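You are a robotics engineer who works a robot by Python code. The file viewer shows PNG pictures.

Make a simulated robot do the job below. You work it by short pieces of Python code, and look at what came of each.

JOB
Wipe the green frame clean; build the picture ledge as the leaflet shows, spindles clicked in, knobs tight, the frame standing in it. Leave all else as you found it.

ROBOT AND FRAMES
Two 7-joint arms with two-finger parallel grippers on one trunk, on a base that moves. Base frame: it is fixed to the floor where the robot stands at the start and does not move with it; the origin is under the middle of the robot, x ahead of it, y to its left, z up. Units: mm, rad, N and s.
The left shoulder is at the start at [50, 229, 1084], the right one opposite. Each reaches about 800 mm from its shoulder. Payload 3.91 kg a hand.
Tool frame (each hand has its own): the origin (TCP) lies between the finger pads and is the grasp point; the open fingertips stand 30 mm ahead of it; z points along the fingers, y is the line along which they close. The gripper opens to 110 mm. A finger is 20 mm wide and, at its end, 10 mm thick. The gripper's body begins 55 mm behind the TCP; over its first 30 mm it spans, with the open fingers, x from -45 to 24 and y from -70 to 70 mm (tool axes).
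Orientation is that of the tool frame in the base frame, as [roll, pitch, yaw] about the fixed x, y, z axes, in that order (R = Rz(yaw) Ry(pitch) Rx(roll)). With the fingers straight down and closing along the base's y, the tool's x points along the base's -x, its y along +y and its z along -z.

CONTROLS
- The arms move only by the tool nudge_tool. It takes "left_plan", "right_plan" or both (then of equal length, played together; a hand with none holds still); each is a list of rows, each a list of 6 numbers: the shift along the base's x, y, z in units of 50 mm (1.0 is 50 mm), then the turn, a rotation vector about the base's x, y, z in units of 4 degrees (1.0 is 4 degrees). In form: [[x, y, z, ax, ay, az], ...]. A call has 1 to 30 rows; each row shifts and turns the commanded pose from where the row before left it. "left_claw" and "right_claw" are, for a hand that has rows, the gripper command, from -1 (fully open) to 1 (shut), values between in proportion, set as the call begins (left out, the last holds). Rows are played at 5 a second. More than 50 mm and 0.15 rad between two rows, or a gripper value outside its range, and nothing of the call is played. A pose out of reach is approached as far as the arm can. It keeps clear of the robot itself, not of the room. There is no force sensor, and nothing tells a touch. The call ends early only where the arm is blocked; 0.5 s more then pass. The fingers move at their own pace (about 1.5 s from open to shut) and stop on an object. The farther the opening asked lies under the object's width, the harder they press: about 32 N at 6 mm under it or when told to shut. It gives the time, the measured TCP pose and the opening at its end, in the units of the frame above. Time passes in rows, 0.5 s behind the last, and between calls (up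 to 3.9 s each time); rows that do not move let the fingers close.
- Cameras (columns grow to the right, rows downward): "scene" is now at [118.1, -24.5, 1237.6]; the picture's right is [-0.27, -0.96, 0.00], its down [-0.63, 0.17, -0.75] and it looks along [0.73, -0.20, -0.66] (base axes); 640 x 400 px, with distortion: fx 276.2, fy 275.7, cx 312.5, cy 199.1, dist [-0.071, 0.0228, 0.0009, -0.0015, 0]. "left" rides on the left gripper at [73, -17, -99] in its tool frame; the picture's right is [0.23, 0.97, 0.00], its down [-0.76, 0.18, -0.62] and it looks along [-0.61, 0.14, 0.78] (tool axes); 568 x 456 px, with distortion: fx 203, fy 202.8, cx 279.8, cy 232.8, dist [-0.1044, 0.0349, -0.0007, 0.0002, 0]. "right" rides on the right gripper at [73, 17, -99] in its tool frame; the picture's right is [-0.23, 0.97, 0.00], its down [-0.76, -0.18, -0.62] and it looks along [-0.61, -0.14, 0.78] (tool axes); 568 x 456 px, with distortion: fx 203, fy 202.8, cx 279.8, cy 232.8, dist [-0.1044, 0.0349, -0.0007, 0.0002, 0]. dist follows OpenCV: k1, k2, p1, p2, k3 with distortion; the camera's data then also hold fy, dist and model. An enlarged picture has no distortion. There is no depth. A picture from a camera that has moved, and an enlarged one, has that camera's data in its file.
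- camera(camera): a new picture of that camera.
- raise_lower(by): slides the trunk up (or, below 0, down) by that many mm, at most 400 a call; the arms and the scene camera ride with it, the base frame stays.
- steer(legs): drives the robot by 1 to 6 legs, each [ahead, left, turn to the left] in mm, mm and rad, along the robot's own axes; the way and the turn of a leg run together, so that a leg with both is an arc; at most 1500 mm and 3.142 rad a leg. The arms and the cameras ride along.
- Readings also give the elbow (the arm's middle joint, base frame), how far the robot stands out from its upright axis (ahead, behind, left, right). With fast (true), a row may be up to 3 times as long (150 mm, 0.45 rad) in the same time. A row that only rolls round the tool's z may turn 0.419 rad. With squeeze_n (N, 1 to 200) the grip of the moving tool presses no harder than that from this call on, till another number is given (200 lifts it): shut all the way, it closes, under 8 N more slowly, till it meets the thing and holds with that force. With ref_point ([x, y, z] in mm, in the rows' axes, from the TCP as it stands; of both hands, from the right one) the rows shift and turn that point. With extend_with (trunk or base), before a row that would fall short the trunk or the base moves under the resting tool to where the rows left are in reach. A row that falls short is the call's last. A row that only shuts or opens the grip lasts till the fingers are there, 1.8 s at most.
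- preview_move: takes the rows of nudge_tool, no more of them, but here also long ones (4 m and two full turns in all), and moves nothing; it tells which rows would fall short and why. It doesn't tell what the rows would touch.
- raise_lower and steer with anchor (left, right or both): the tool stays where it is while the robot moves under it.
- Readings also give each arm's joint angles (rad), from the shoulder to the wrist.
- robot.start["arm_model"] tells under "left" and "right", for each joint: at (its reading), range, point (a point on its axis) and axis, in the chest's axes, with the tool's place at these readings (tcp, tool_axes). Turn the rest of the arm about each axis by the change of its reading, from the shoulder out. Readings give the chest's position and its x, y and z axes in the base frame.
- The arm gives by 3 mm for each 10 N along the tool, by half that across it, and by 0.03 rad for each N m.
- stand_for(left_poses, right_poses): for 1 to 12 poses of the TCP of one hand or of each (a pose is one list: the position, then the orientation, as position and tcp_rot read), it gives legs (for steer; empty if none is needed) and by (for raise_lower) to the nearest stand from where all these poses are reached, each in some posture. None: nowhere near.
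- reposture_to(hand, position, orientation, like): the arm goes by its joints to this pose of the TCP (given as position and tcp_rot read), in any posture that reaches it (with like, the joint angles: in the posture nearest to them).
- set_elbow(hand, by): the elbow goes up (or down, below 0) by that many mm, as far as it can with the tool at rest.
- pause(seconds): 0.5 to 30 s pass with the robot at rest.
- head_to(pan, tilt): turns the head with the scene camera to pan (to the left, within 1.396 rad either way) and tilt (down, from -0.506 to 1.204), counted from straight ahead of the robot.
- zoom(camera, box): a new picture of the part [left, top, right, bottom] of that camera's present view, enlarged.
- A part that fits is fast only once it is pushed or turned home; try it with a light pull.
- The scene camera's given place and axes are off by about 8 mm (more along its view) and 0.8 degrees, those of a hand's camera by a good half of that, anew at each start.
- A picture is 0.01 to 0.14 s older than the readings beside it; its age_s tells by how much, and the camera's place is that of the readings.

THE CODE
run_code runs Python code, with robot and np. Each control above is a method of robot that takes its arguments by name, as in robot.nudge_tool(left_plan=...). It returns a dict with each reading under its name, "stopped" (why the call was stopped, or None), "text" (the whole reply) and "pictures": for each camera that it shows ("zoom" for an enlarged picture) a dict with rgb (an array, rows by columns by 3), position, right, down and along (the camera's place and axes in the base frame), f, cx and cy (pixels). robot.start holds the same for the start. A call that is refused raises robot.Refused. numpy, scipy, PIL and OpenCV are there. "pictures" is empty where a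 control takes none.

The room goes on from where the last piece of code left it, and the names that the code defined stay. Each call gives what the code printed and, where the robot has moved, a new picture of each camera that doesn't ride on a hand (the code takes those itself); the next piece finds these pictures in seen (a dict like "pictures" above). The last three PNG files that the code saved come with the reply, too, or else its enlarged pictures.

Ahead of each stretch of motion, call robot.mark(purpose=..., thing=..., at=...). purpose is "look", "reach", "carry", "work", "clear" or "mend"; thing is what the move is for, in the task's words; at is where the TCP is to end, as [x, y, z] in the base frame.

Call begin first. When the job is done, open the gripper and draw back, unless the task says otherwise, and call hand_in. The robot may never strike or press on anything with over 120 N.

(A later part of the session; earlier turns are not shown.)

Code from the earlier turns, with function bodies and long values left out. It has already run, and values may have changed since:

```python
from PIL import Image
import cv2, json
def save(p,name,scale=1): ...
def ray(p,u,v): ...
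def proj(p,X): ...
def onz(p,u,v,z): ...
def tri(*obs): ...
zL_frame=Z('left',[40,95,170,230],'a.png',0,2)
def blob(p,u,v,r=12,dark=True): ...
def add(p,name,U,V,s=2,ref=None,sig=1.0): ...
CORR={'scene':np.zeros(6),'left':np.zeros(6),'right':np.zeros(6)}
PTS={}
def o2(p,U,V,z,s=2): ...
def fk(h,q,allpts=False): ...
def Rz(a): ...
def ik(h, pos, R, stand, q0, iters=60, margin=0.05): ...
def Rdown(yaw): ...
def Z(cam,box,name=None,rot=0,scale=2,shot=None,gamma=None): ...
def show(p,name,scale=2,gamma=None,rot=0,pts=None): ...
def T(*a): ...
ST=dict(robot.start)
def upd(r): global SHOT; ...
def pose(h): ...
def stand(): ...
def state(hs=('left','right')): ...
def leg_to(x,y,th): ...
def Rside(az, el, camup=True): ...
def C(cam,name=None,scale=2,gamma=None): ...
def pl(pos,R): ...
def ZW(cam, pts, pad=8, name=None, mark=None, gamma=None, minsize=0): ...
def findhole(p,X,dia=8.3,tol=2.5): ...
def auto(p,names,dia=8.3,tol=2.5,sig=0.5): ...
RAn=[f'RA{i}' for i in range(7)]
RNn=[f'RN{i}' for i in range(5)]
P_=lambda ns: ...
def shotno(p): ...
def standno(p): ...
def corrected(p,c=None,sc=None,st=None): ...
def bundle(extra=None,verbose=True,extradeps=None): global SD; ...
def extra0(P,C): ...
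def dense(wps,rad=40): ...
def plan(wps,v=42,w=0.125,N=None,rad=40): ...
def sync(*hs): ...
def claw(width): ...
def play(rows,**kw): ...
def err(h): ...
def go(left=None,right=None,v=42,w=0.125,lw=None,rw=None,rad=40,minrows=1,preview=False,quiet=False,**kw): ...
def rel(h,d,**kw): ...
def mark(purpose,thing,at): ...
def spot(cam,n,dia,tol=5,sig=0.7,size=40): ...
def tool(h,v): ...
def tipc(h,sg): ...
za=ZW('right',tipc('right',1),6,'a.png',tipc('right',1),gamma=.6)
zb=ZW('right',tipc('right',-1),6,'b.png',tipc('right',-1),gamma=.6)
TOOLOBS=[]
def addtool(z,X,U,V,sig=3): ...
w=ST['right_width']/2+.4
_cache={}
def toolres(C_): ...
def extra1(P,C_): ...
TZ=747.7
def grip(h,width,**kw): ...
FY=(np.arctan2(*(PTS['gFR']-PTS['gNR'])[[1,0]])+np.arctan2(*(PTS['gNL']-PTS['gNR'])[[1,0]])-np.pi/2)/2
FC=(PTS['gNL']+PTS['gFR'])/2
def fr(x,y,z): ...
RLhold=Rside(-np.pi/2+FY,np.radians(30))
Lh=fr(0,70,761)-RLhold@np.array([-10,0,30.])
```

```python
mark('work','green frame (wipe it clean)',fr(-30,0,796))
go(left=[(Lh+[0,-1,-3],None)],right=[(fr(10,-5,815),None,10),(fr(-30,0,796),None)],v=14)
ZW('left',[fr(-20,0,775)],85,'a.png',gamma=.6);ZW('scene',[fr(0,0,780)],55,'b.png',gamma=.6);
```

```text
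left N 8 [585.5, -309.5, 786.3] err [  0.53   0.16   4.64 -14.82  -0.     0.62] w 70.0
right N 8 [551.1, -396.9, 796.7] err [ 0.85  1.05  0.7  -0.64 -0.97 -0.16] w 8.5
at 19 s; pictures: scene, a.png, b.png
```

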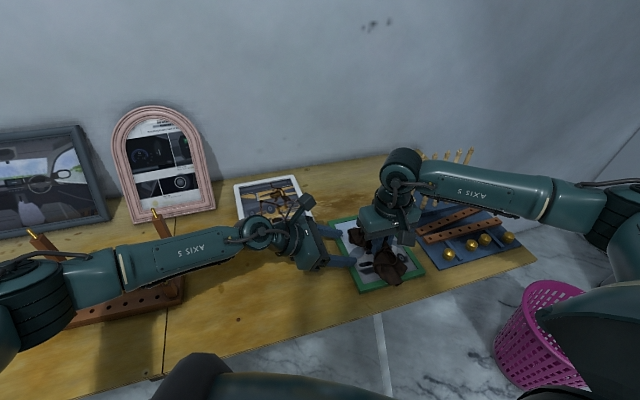

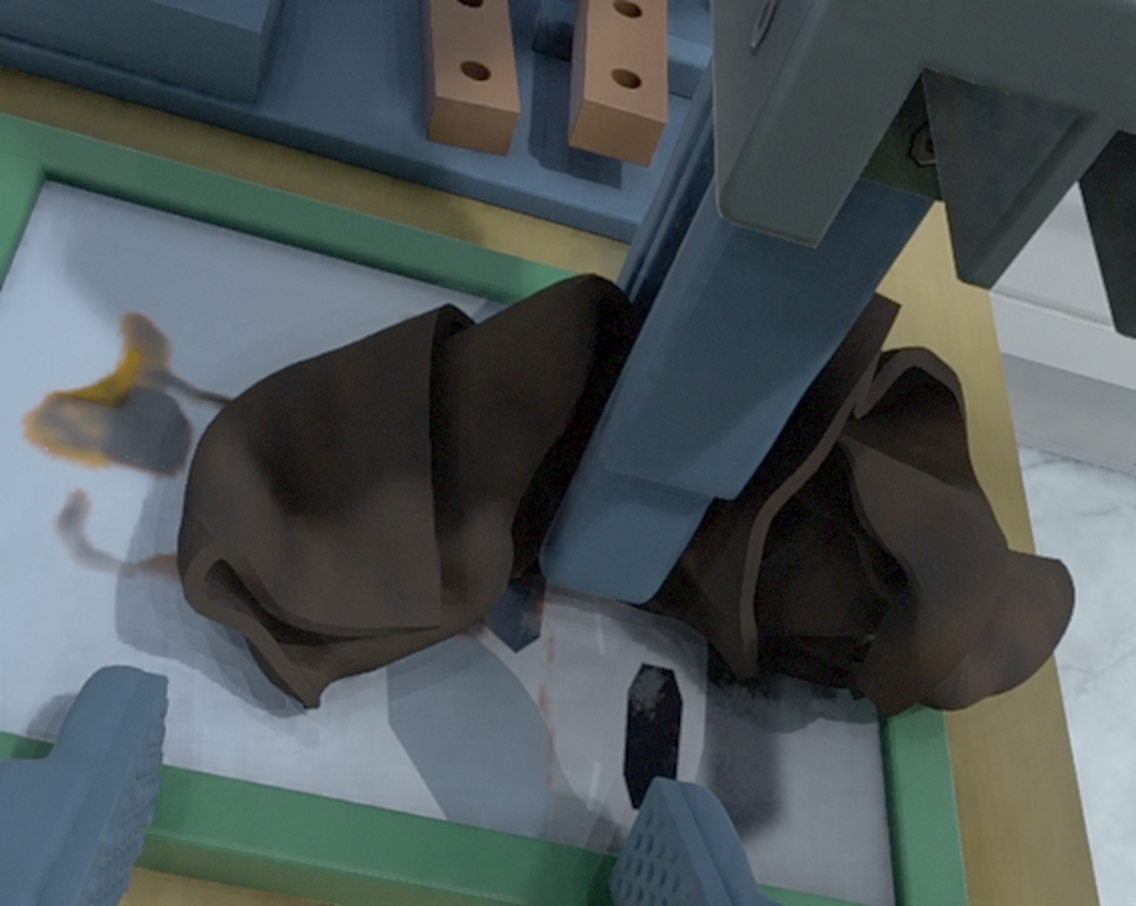

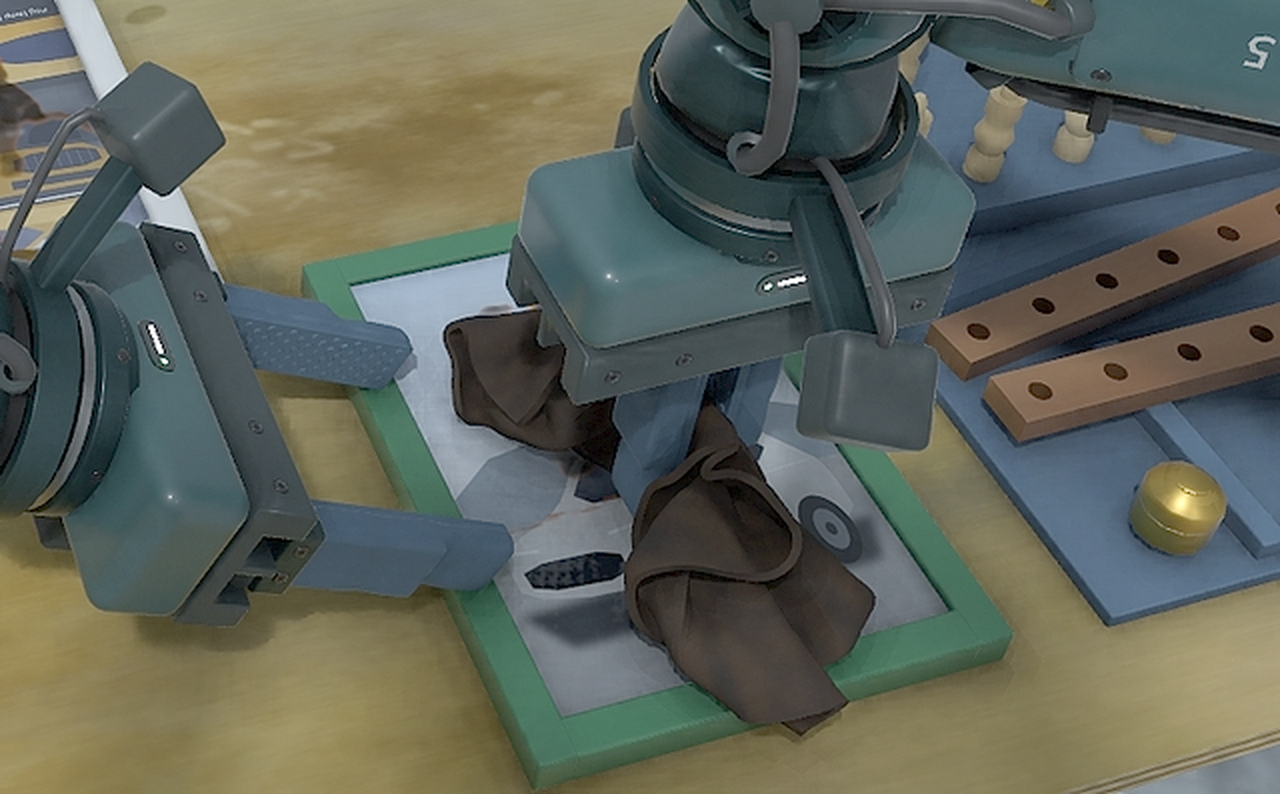

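```python
zw=793.5
wp=[(fr(-70,0,zw),None,5),(fr(72,0,zw),None,10),(fr(72,-21,zw),None,10),(fr(-70,-21,zw),None,10),(fr(-70,-42,zw),None,10),(fr(72,-42,zw),None,10)]
mark('work','green frame (wipe it clean)',wp[-1][0])
go(right=wp,v=24)
print(err('left'))
ZW('left',[fr(0,0,775)],100,'a.png',gamma=.7);ZW('scene',[fr(0,0,760)],50,'b.png',gamma=.7);ZW('right',[fr(-85,-60,760),fr(-85,60,760),fr(30,60,760),fr(30,-60,760)],5,'c.png',gamma=.7);
```

```text
right N 23 [649.8, -444.4, 796.2] err [-0.11  0.84  2.7  -0.44  3.03  0.84] w 8.5
[  0.33   0.16   4.64 -14.82  -0.     0.62]
at 24 s; pictures: scene, a.png, b.png, c.png
```

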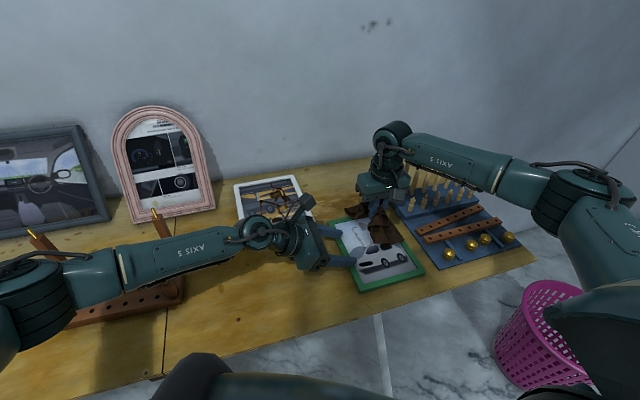

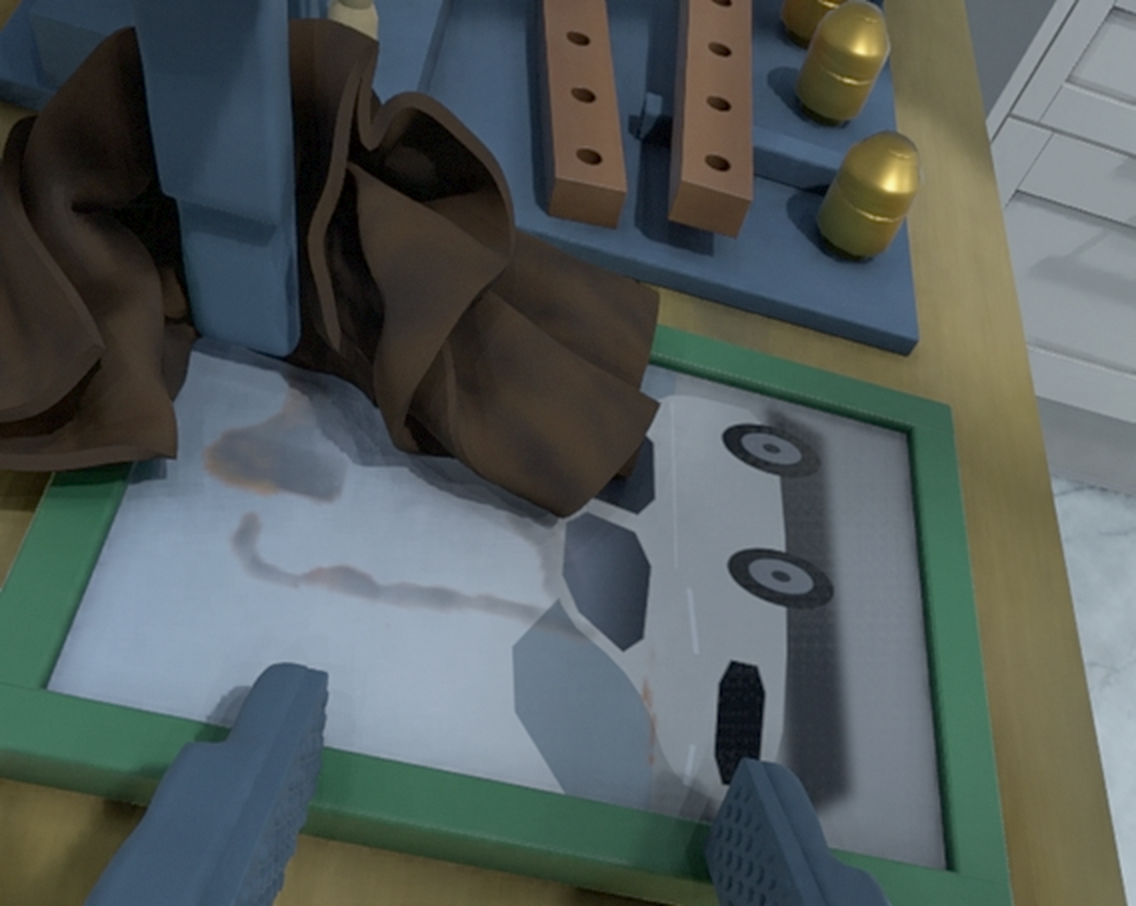

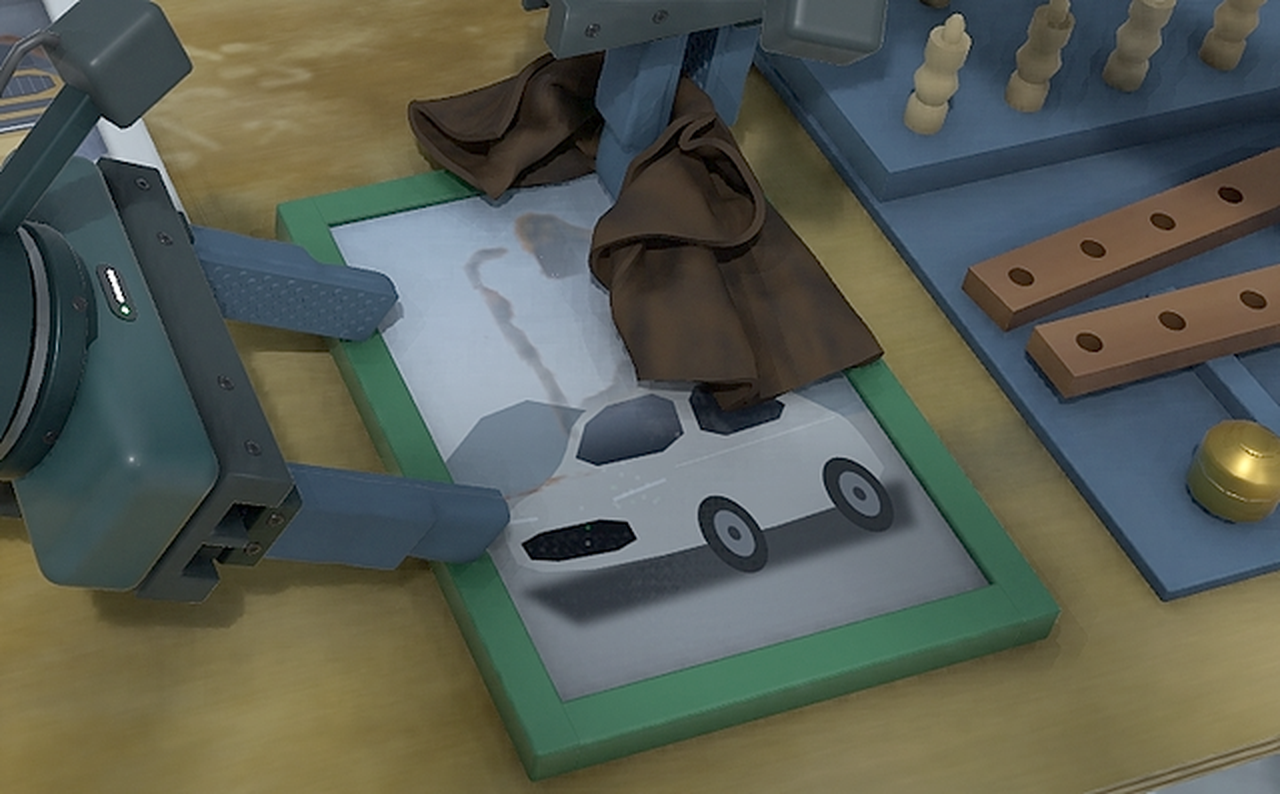

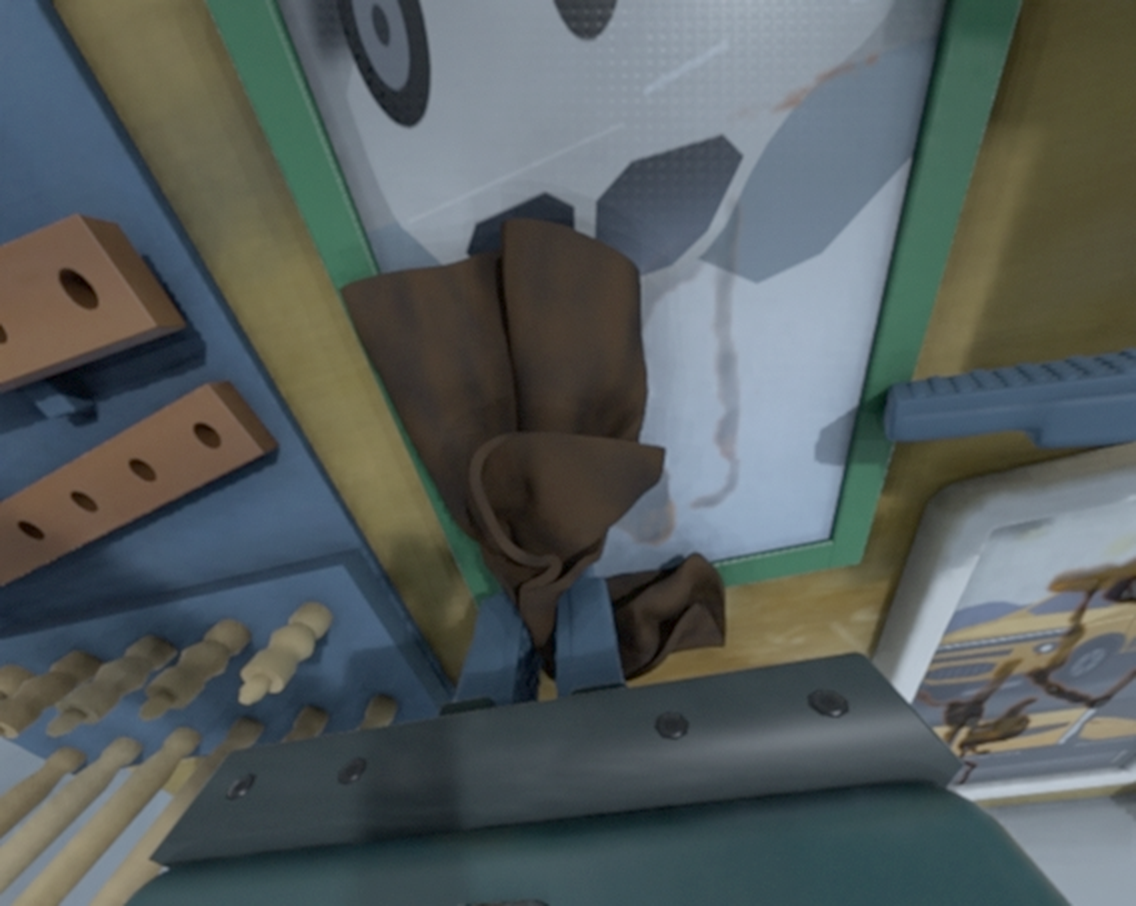

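```python
wp=[(fr(76,-30,zw),None,10),(fr(76,18,zw),None,10),(fr(-70,18,zw),None,10),(fr(-70,36,zw),None,10),(fr(74,36,zw),None,10),(fr(74,3,zw),None,10),(fr(-20,3,zw),None,10)]
mark('work','green frame (wipe it clean)',wp[-1][0])
go(right=wp,v=24)
print(err('left'))
ZW('left',[fr(0,0,775)],100,'a.png',gamma=.8);ZW('scene',[fr(0,0,760)],50,'b.png',gamma=.8);ZW('right',[fr(-85,-60,760),fr(-85,60,760),fr(80,60,760),fr(80,-60,760)],5,'c.png',gamma=.8);
```

```text
right N 22 [560.2, -395.0, 796.2] err [-0.19  0.48  2.7   1.33 -5.08 -1.15] w 8.5
[  0.53   0.16   4.64 -14.82  -0.     0.62]
at 29 s; pictures: scene, a.png, b.png, c.png
```

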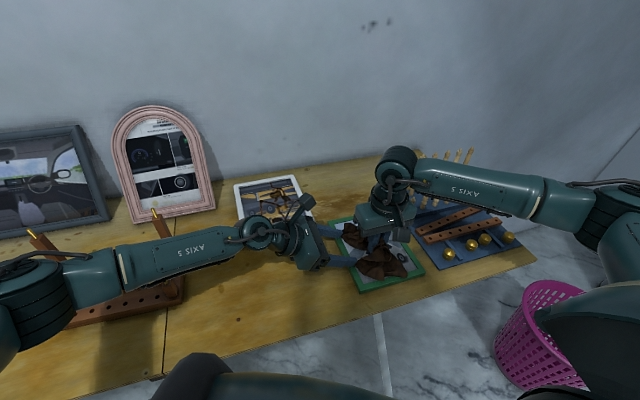

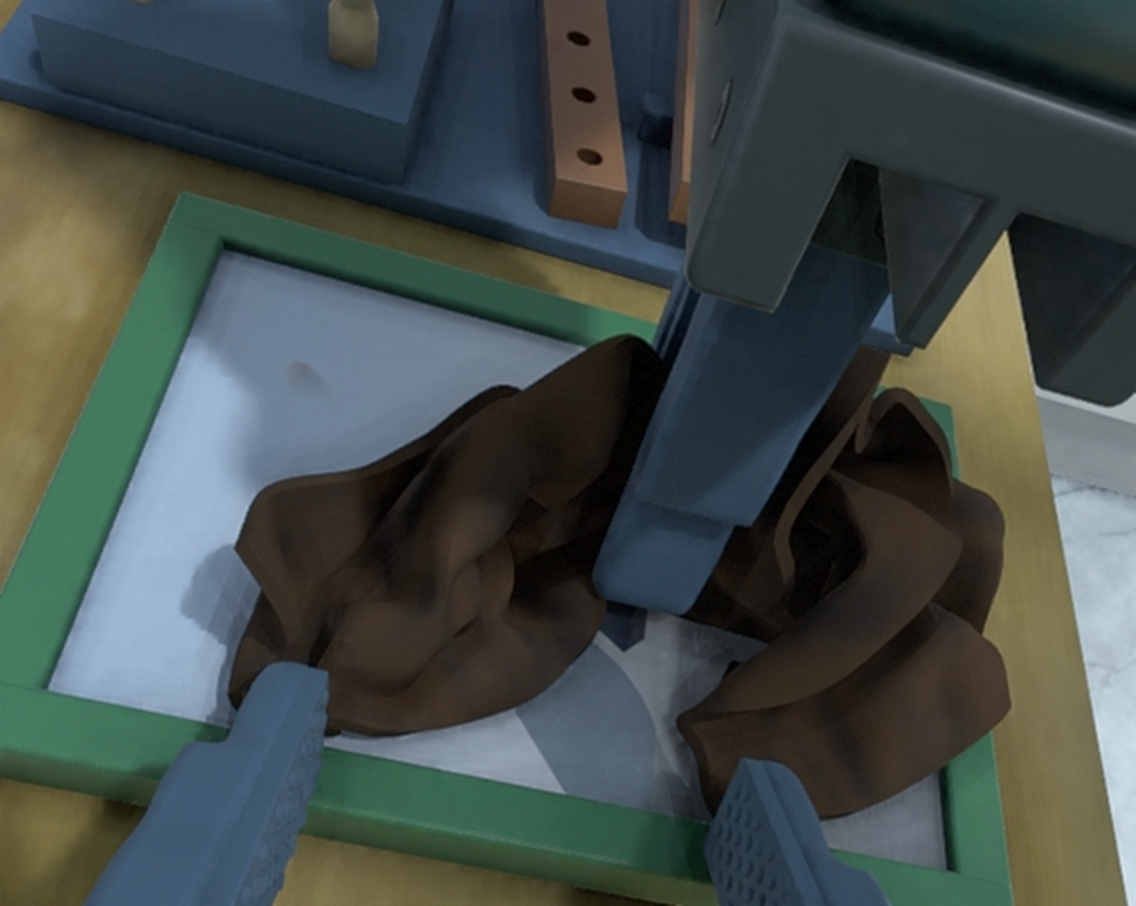

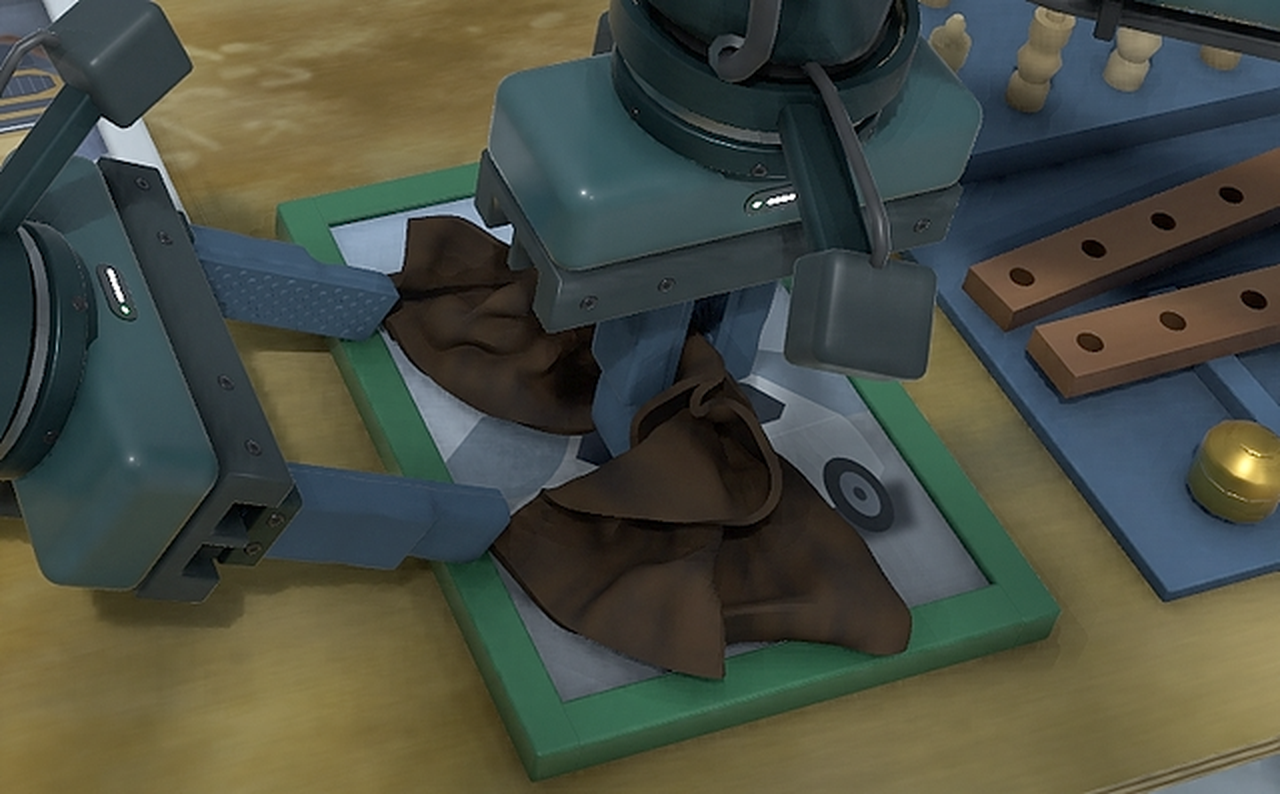

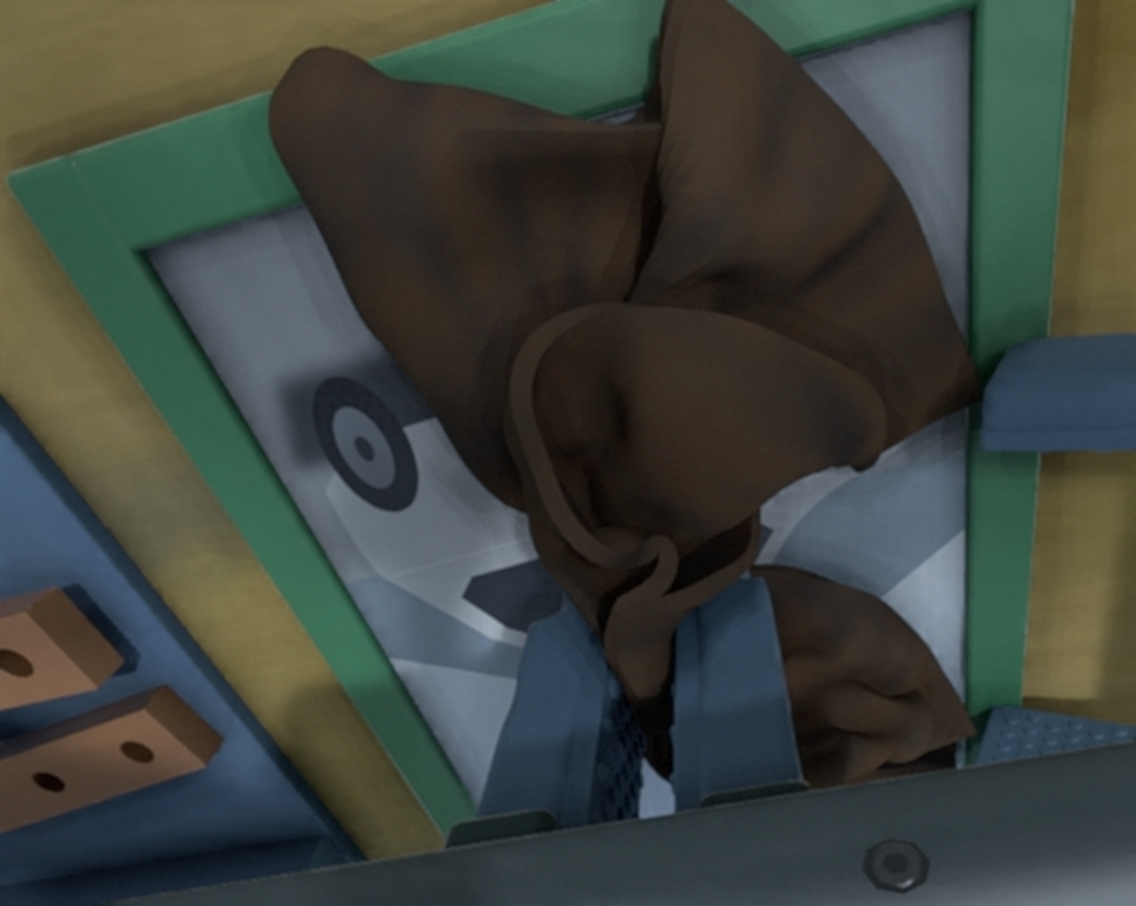

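```python
wp=[(fr(-60,10,zw),None,10),(fr(-60,27,zw),None,10),(fr(72,27,zw),None,10),(fr(72,-12,zw),None,10),(fr(-55,-12,zw),None,10),(fr(-55,-32,zw),None,10),(fr(77,-32,zw),None,4),(fr(40,-34,zw),None,4),(fr(77,-36,zw),None,4),(fr(35,-28,zw),None,8),(fr(20,-10,885),None)]
mark('work','green frame (wipe it clean)',wp[-1][0])
go(right=wp,v=28)
zq=ZW('left',[fr(0,0,765)],115,'a.png');ZW('scene',[fr(0,0,760)],45,'b.png');
```

```text
right N 27 [600.5, -410.8, 885.4] err [ 0.85 -0.25  0.4  -0.44  3.03  2.84] w 8.5
at 36 s; pictures: scene, a.png, b.png
```

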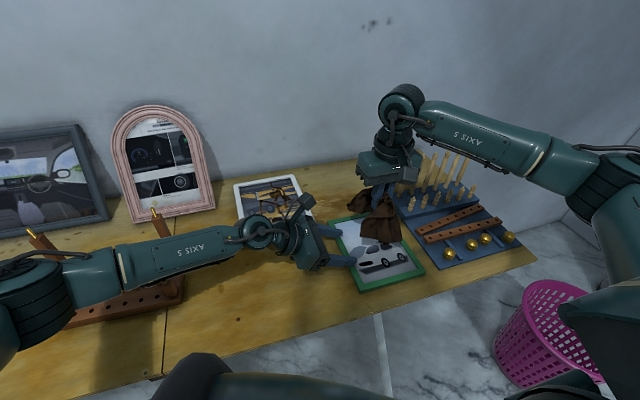

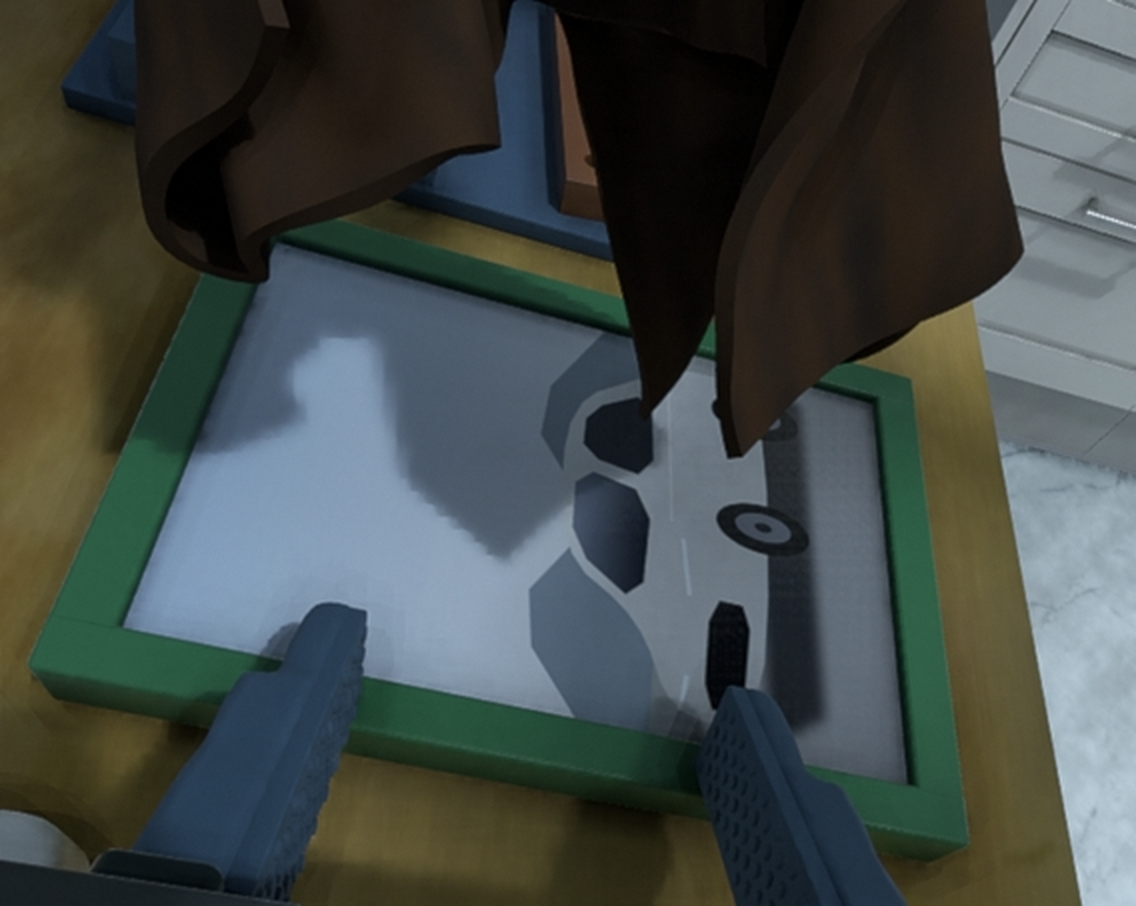

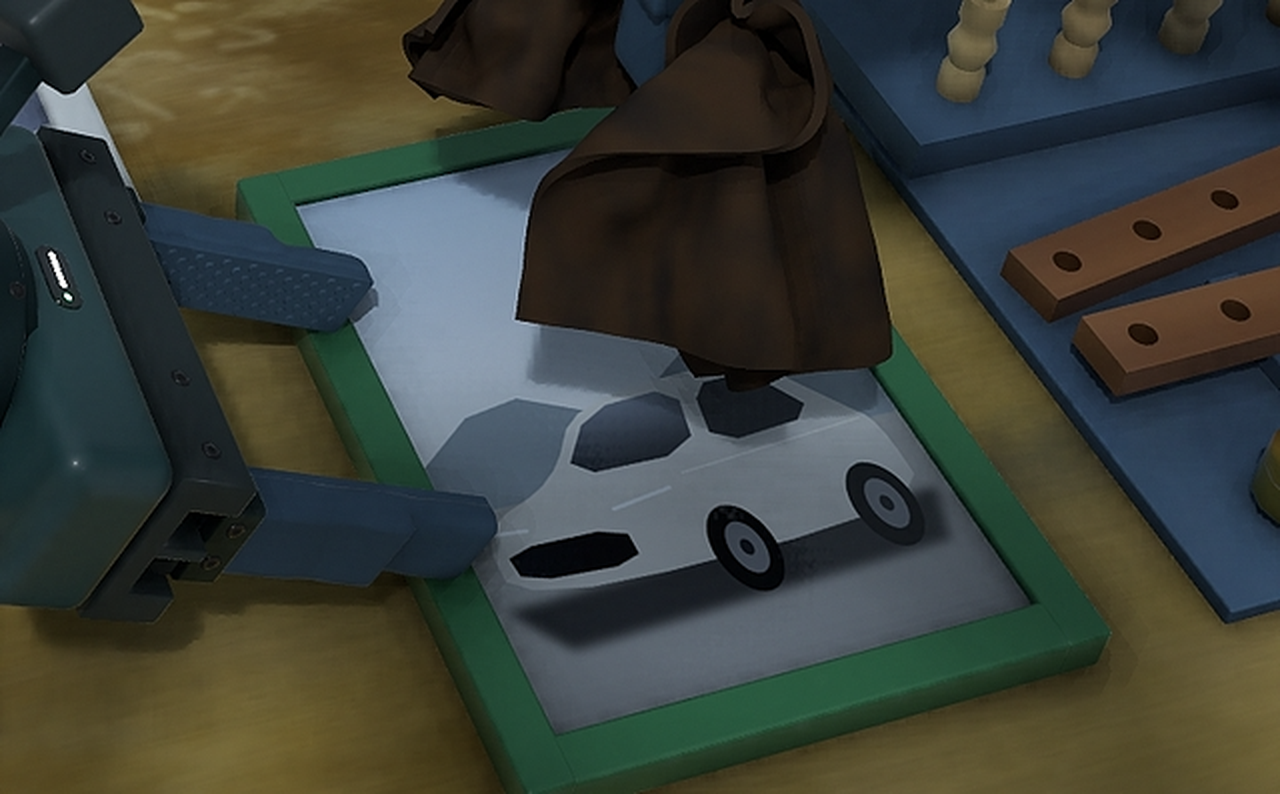

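```python
def rect_frame(z,s=4):
    xs=np.arange(95,-95,-1/s);ys=np.arange(70,-70,-1/s);X,Y=np.meshgrid(xs,ys,indexing='ij')
    P=(np.c_[X.ravel(),Y.ravel(),0*X.ravel()]@Rz(FY).T)+[FC[0],FC[1],759.5]
    uv=proj(corrected(z),P).astype(np.float32)
    return cv2.remap(z['rgb'],uv[:,0].reshape(X.shape),uv[:,1].reshape(X.shape),cv2.INTER_LINEAR)
def enh(a):
    f=cv2.GaussianBlur(a.astype(np.float32),(0,0),2);ch=(f[...,0]-f[...,2])/(f.sum(2)+30)
    return np.dstack([np.clip((ch+0.12)/0.16*255,0,255).astype(np.uint8)]*3)
gl=[fr(x,y,759) for x in(-88,88) for y in (-63,63)]
ims=[rect_frame(ZW(c,gl,3)) for c in ('left','right')]+[rect_frame(zL_frame)]
Image.fromarray(np.vstack([np.hstack(ims),np.hstack([enh(i) for i in ims])])).save('a.png')
```

```text
at 36 s; pictures: a.png
```

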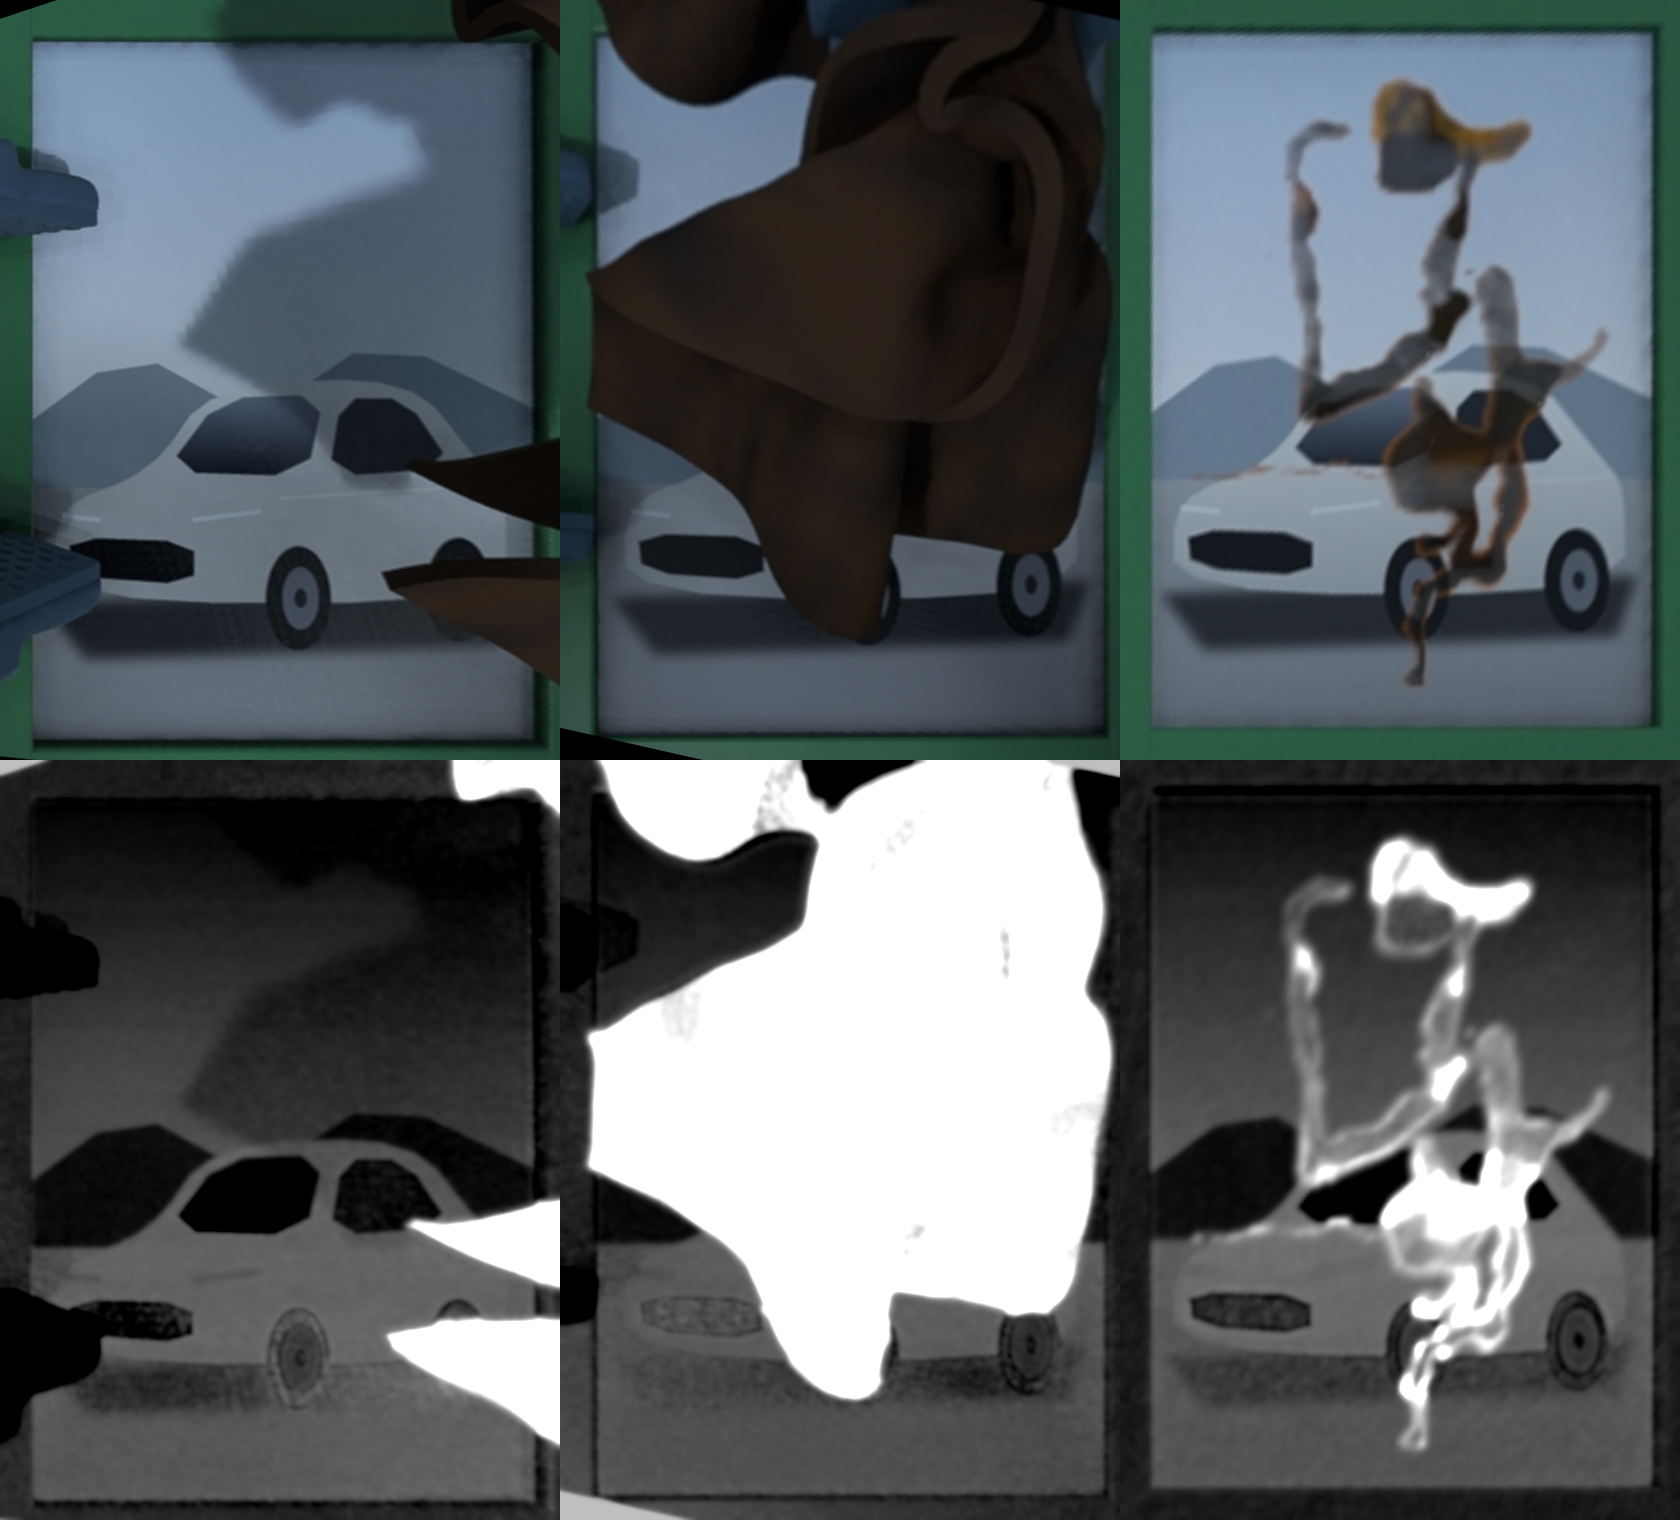

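```python
mark('carry','cloth',[588,-187,TZ+38])
go(left=[(Lh+[0,25,35],RLhold,25),([525,-15,890],Rside(np.radians(-55),np.radians(35)))],right=[([590,-380,890],None,20),([572,-187,880],None,45),([588,-187,TZ+38],None)],v=30)
state()
ZW('scene',[[584,-187,770]],60,'a.png',gamma=.7);
```

```text
left N 13 [525.2, -14.7, 888.3] err [ 0.2   0.3  -1.7  -1.57  2.12  0.17] w 70.0
right N 13 [589.6, -185.9, 785.7] err [ 1.6   1.1   0.   -0.44  3.03  2.84] w 8.5
left [525.2, -14.7, 888.3] [3.137, -0.96, -0.956] w 70.0 q [2.1, 0.899, -2.571, 2.484, -0.056, -0.506, -1.414] el [419.2, 357.6, 1168.2]
right [589.6, -185.9, 785.7] [-3.141, -0.003, 3.092] w 8.5 q [1.222, 0.426, -1.466, 1.658, -1.887, 1.557, -1.951] el [446.9, -451.2, 988.1]
t 38.8 chest [150.4, -87.3, 1083.0] [147.2, -83.1, -0.077]
at 39 s; pictures: scene, a.png
```

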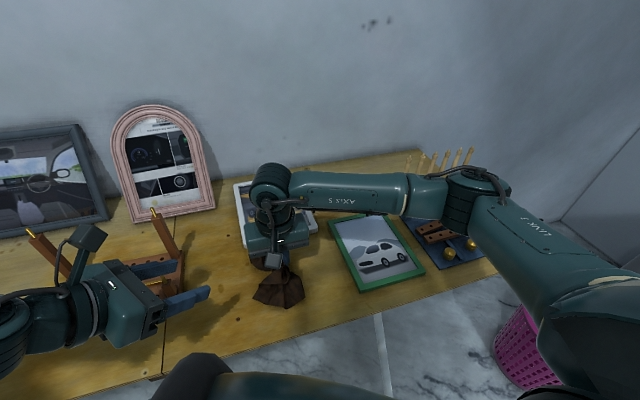

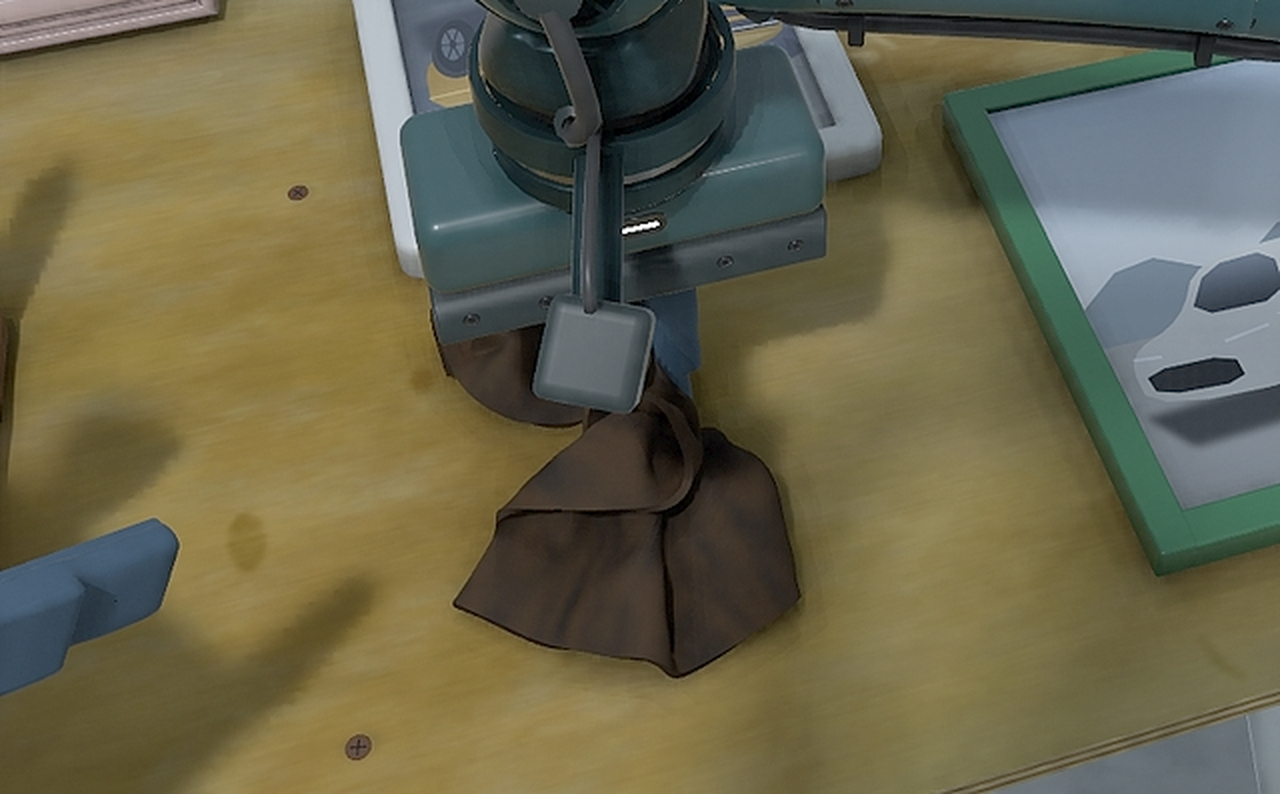

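```python
LY=-np.arctan2(PTS['B0'][0]-PTS['B5'][0],PTS['B0'][1]-PTS['B5'][1]);print(np.degrees(LY))
RS=Rdown(-np.pi/2+LY)
mark('clear','cloth',[588,-187,860])
grip('right',52)
mark('reach','tall spindle 1',[695,-540,960])
go(right=[([588,-187,880],None,35),([640,-420,965],Rdown(-1.2),50),([695,-540,960],RS)])
state(['right'])
C('right','a.png');
```

```text
-3.6445769713135423
right w 51.8 err [ 1.6   1.1  -0.3  -0.44  3.03  2.84]
right N 17 [694.8, -539.4, 959.4] err [-0.2   0.6  -0.6   2.77 -3.78 -0.19] w 51.8
right [694.8, -539.4, 959.4] [3.138, -0.003, 1.507] w 51.8 q [1.562, 0.775, -1.295, 0.944, -1.735, 1.782, -1.435] el [400.9, -540.8, 1090.6]
t 43.5 chest [150.1, -85.9, 1086.3] [147.2, -83.1, -0.077]
at 43 s; pictures: scene, a.png
```

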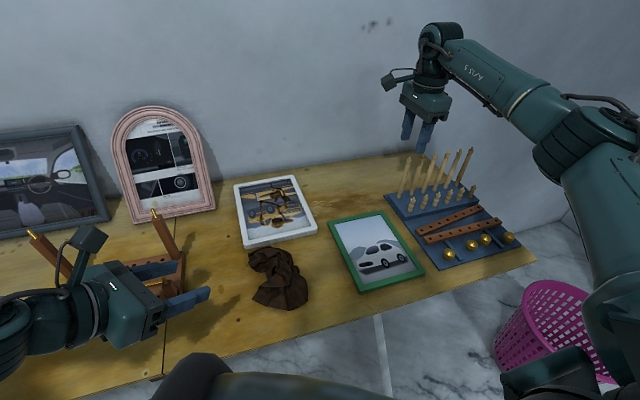

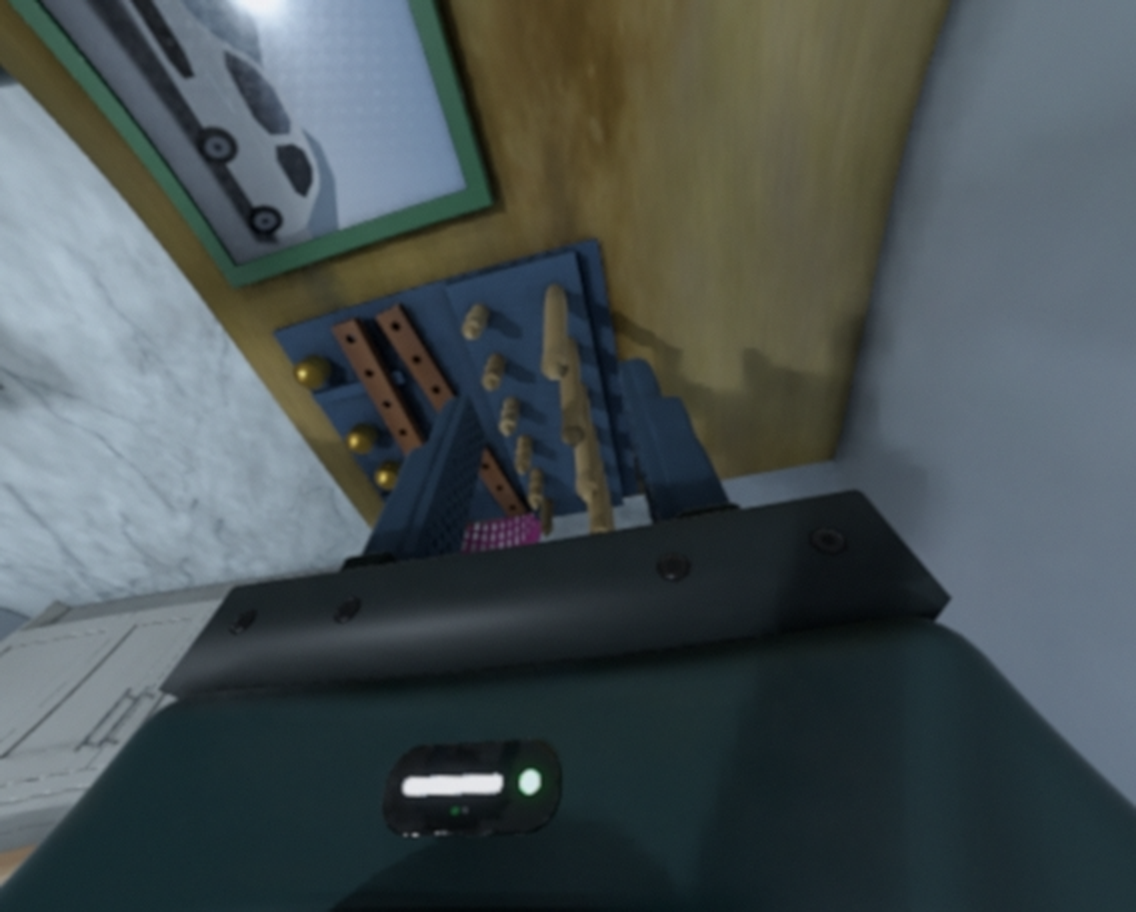

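```python
Tg=np.array([PTS['T0']+[-2.1*i,-37.5*i,0] for i in range(6)]);Sg=P_([f'S{i}' for i in range(6)])
zA=ZW('scene',np.r_[Tg,Sg,Tg-[0,0,130],Sg-[0,0,50]],6,'a.png',np.r_[Tg,Sg])
zB=ZW('right',np.r_[Tg[:3],Sg,Tg[:1]-[0,0,130],Sg-[0,0,50]],6,'b.png',np.r_[Tg,Sg],gamma=.8)
zC=ZW('right',P_(['RA0','RA2','RN0','RN3','trayNL']),12,'c.png',P_(RAn+RNn));auto(zC,RAn[:3]+RNn[:4],7.5)
```

```text
right12 []
at 43 s; pictures: a.png, b.png, c.png
```

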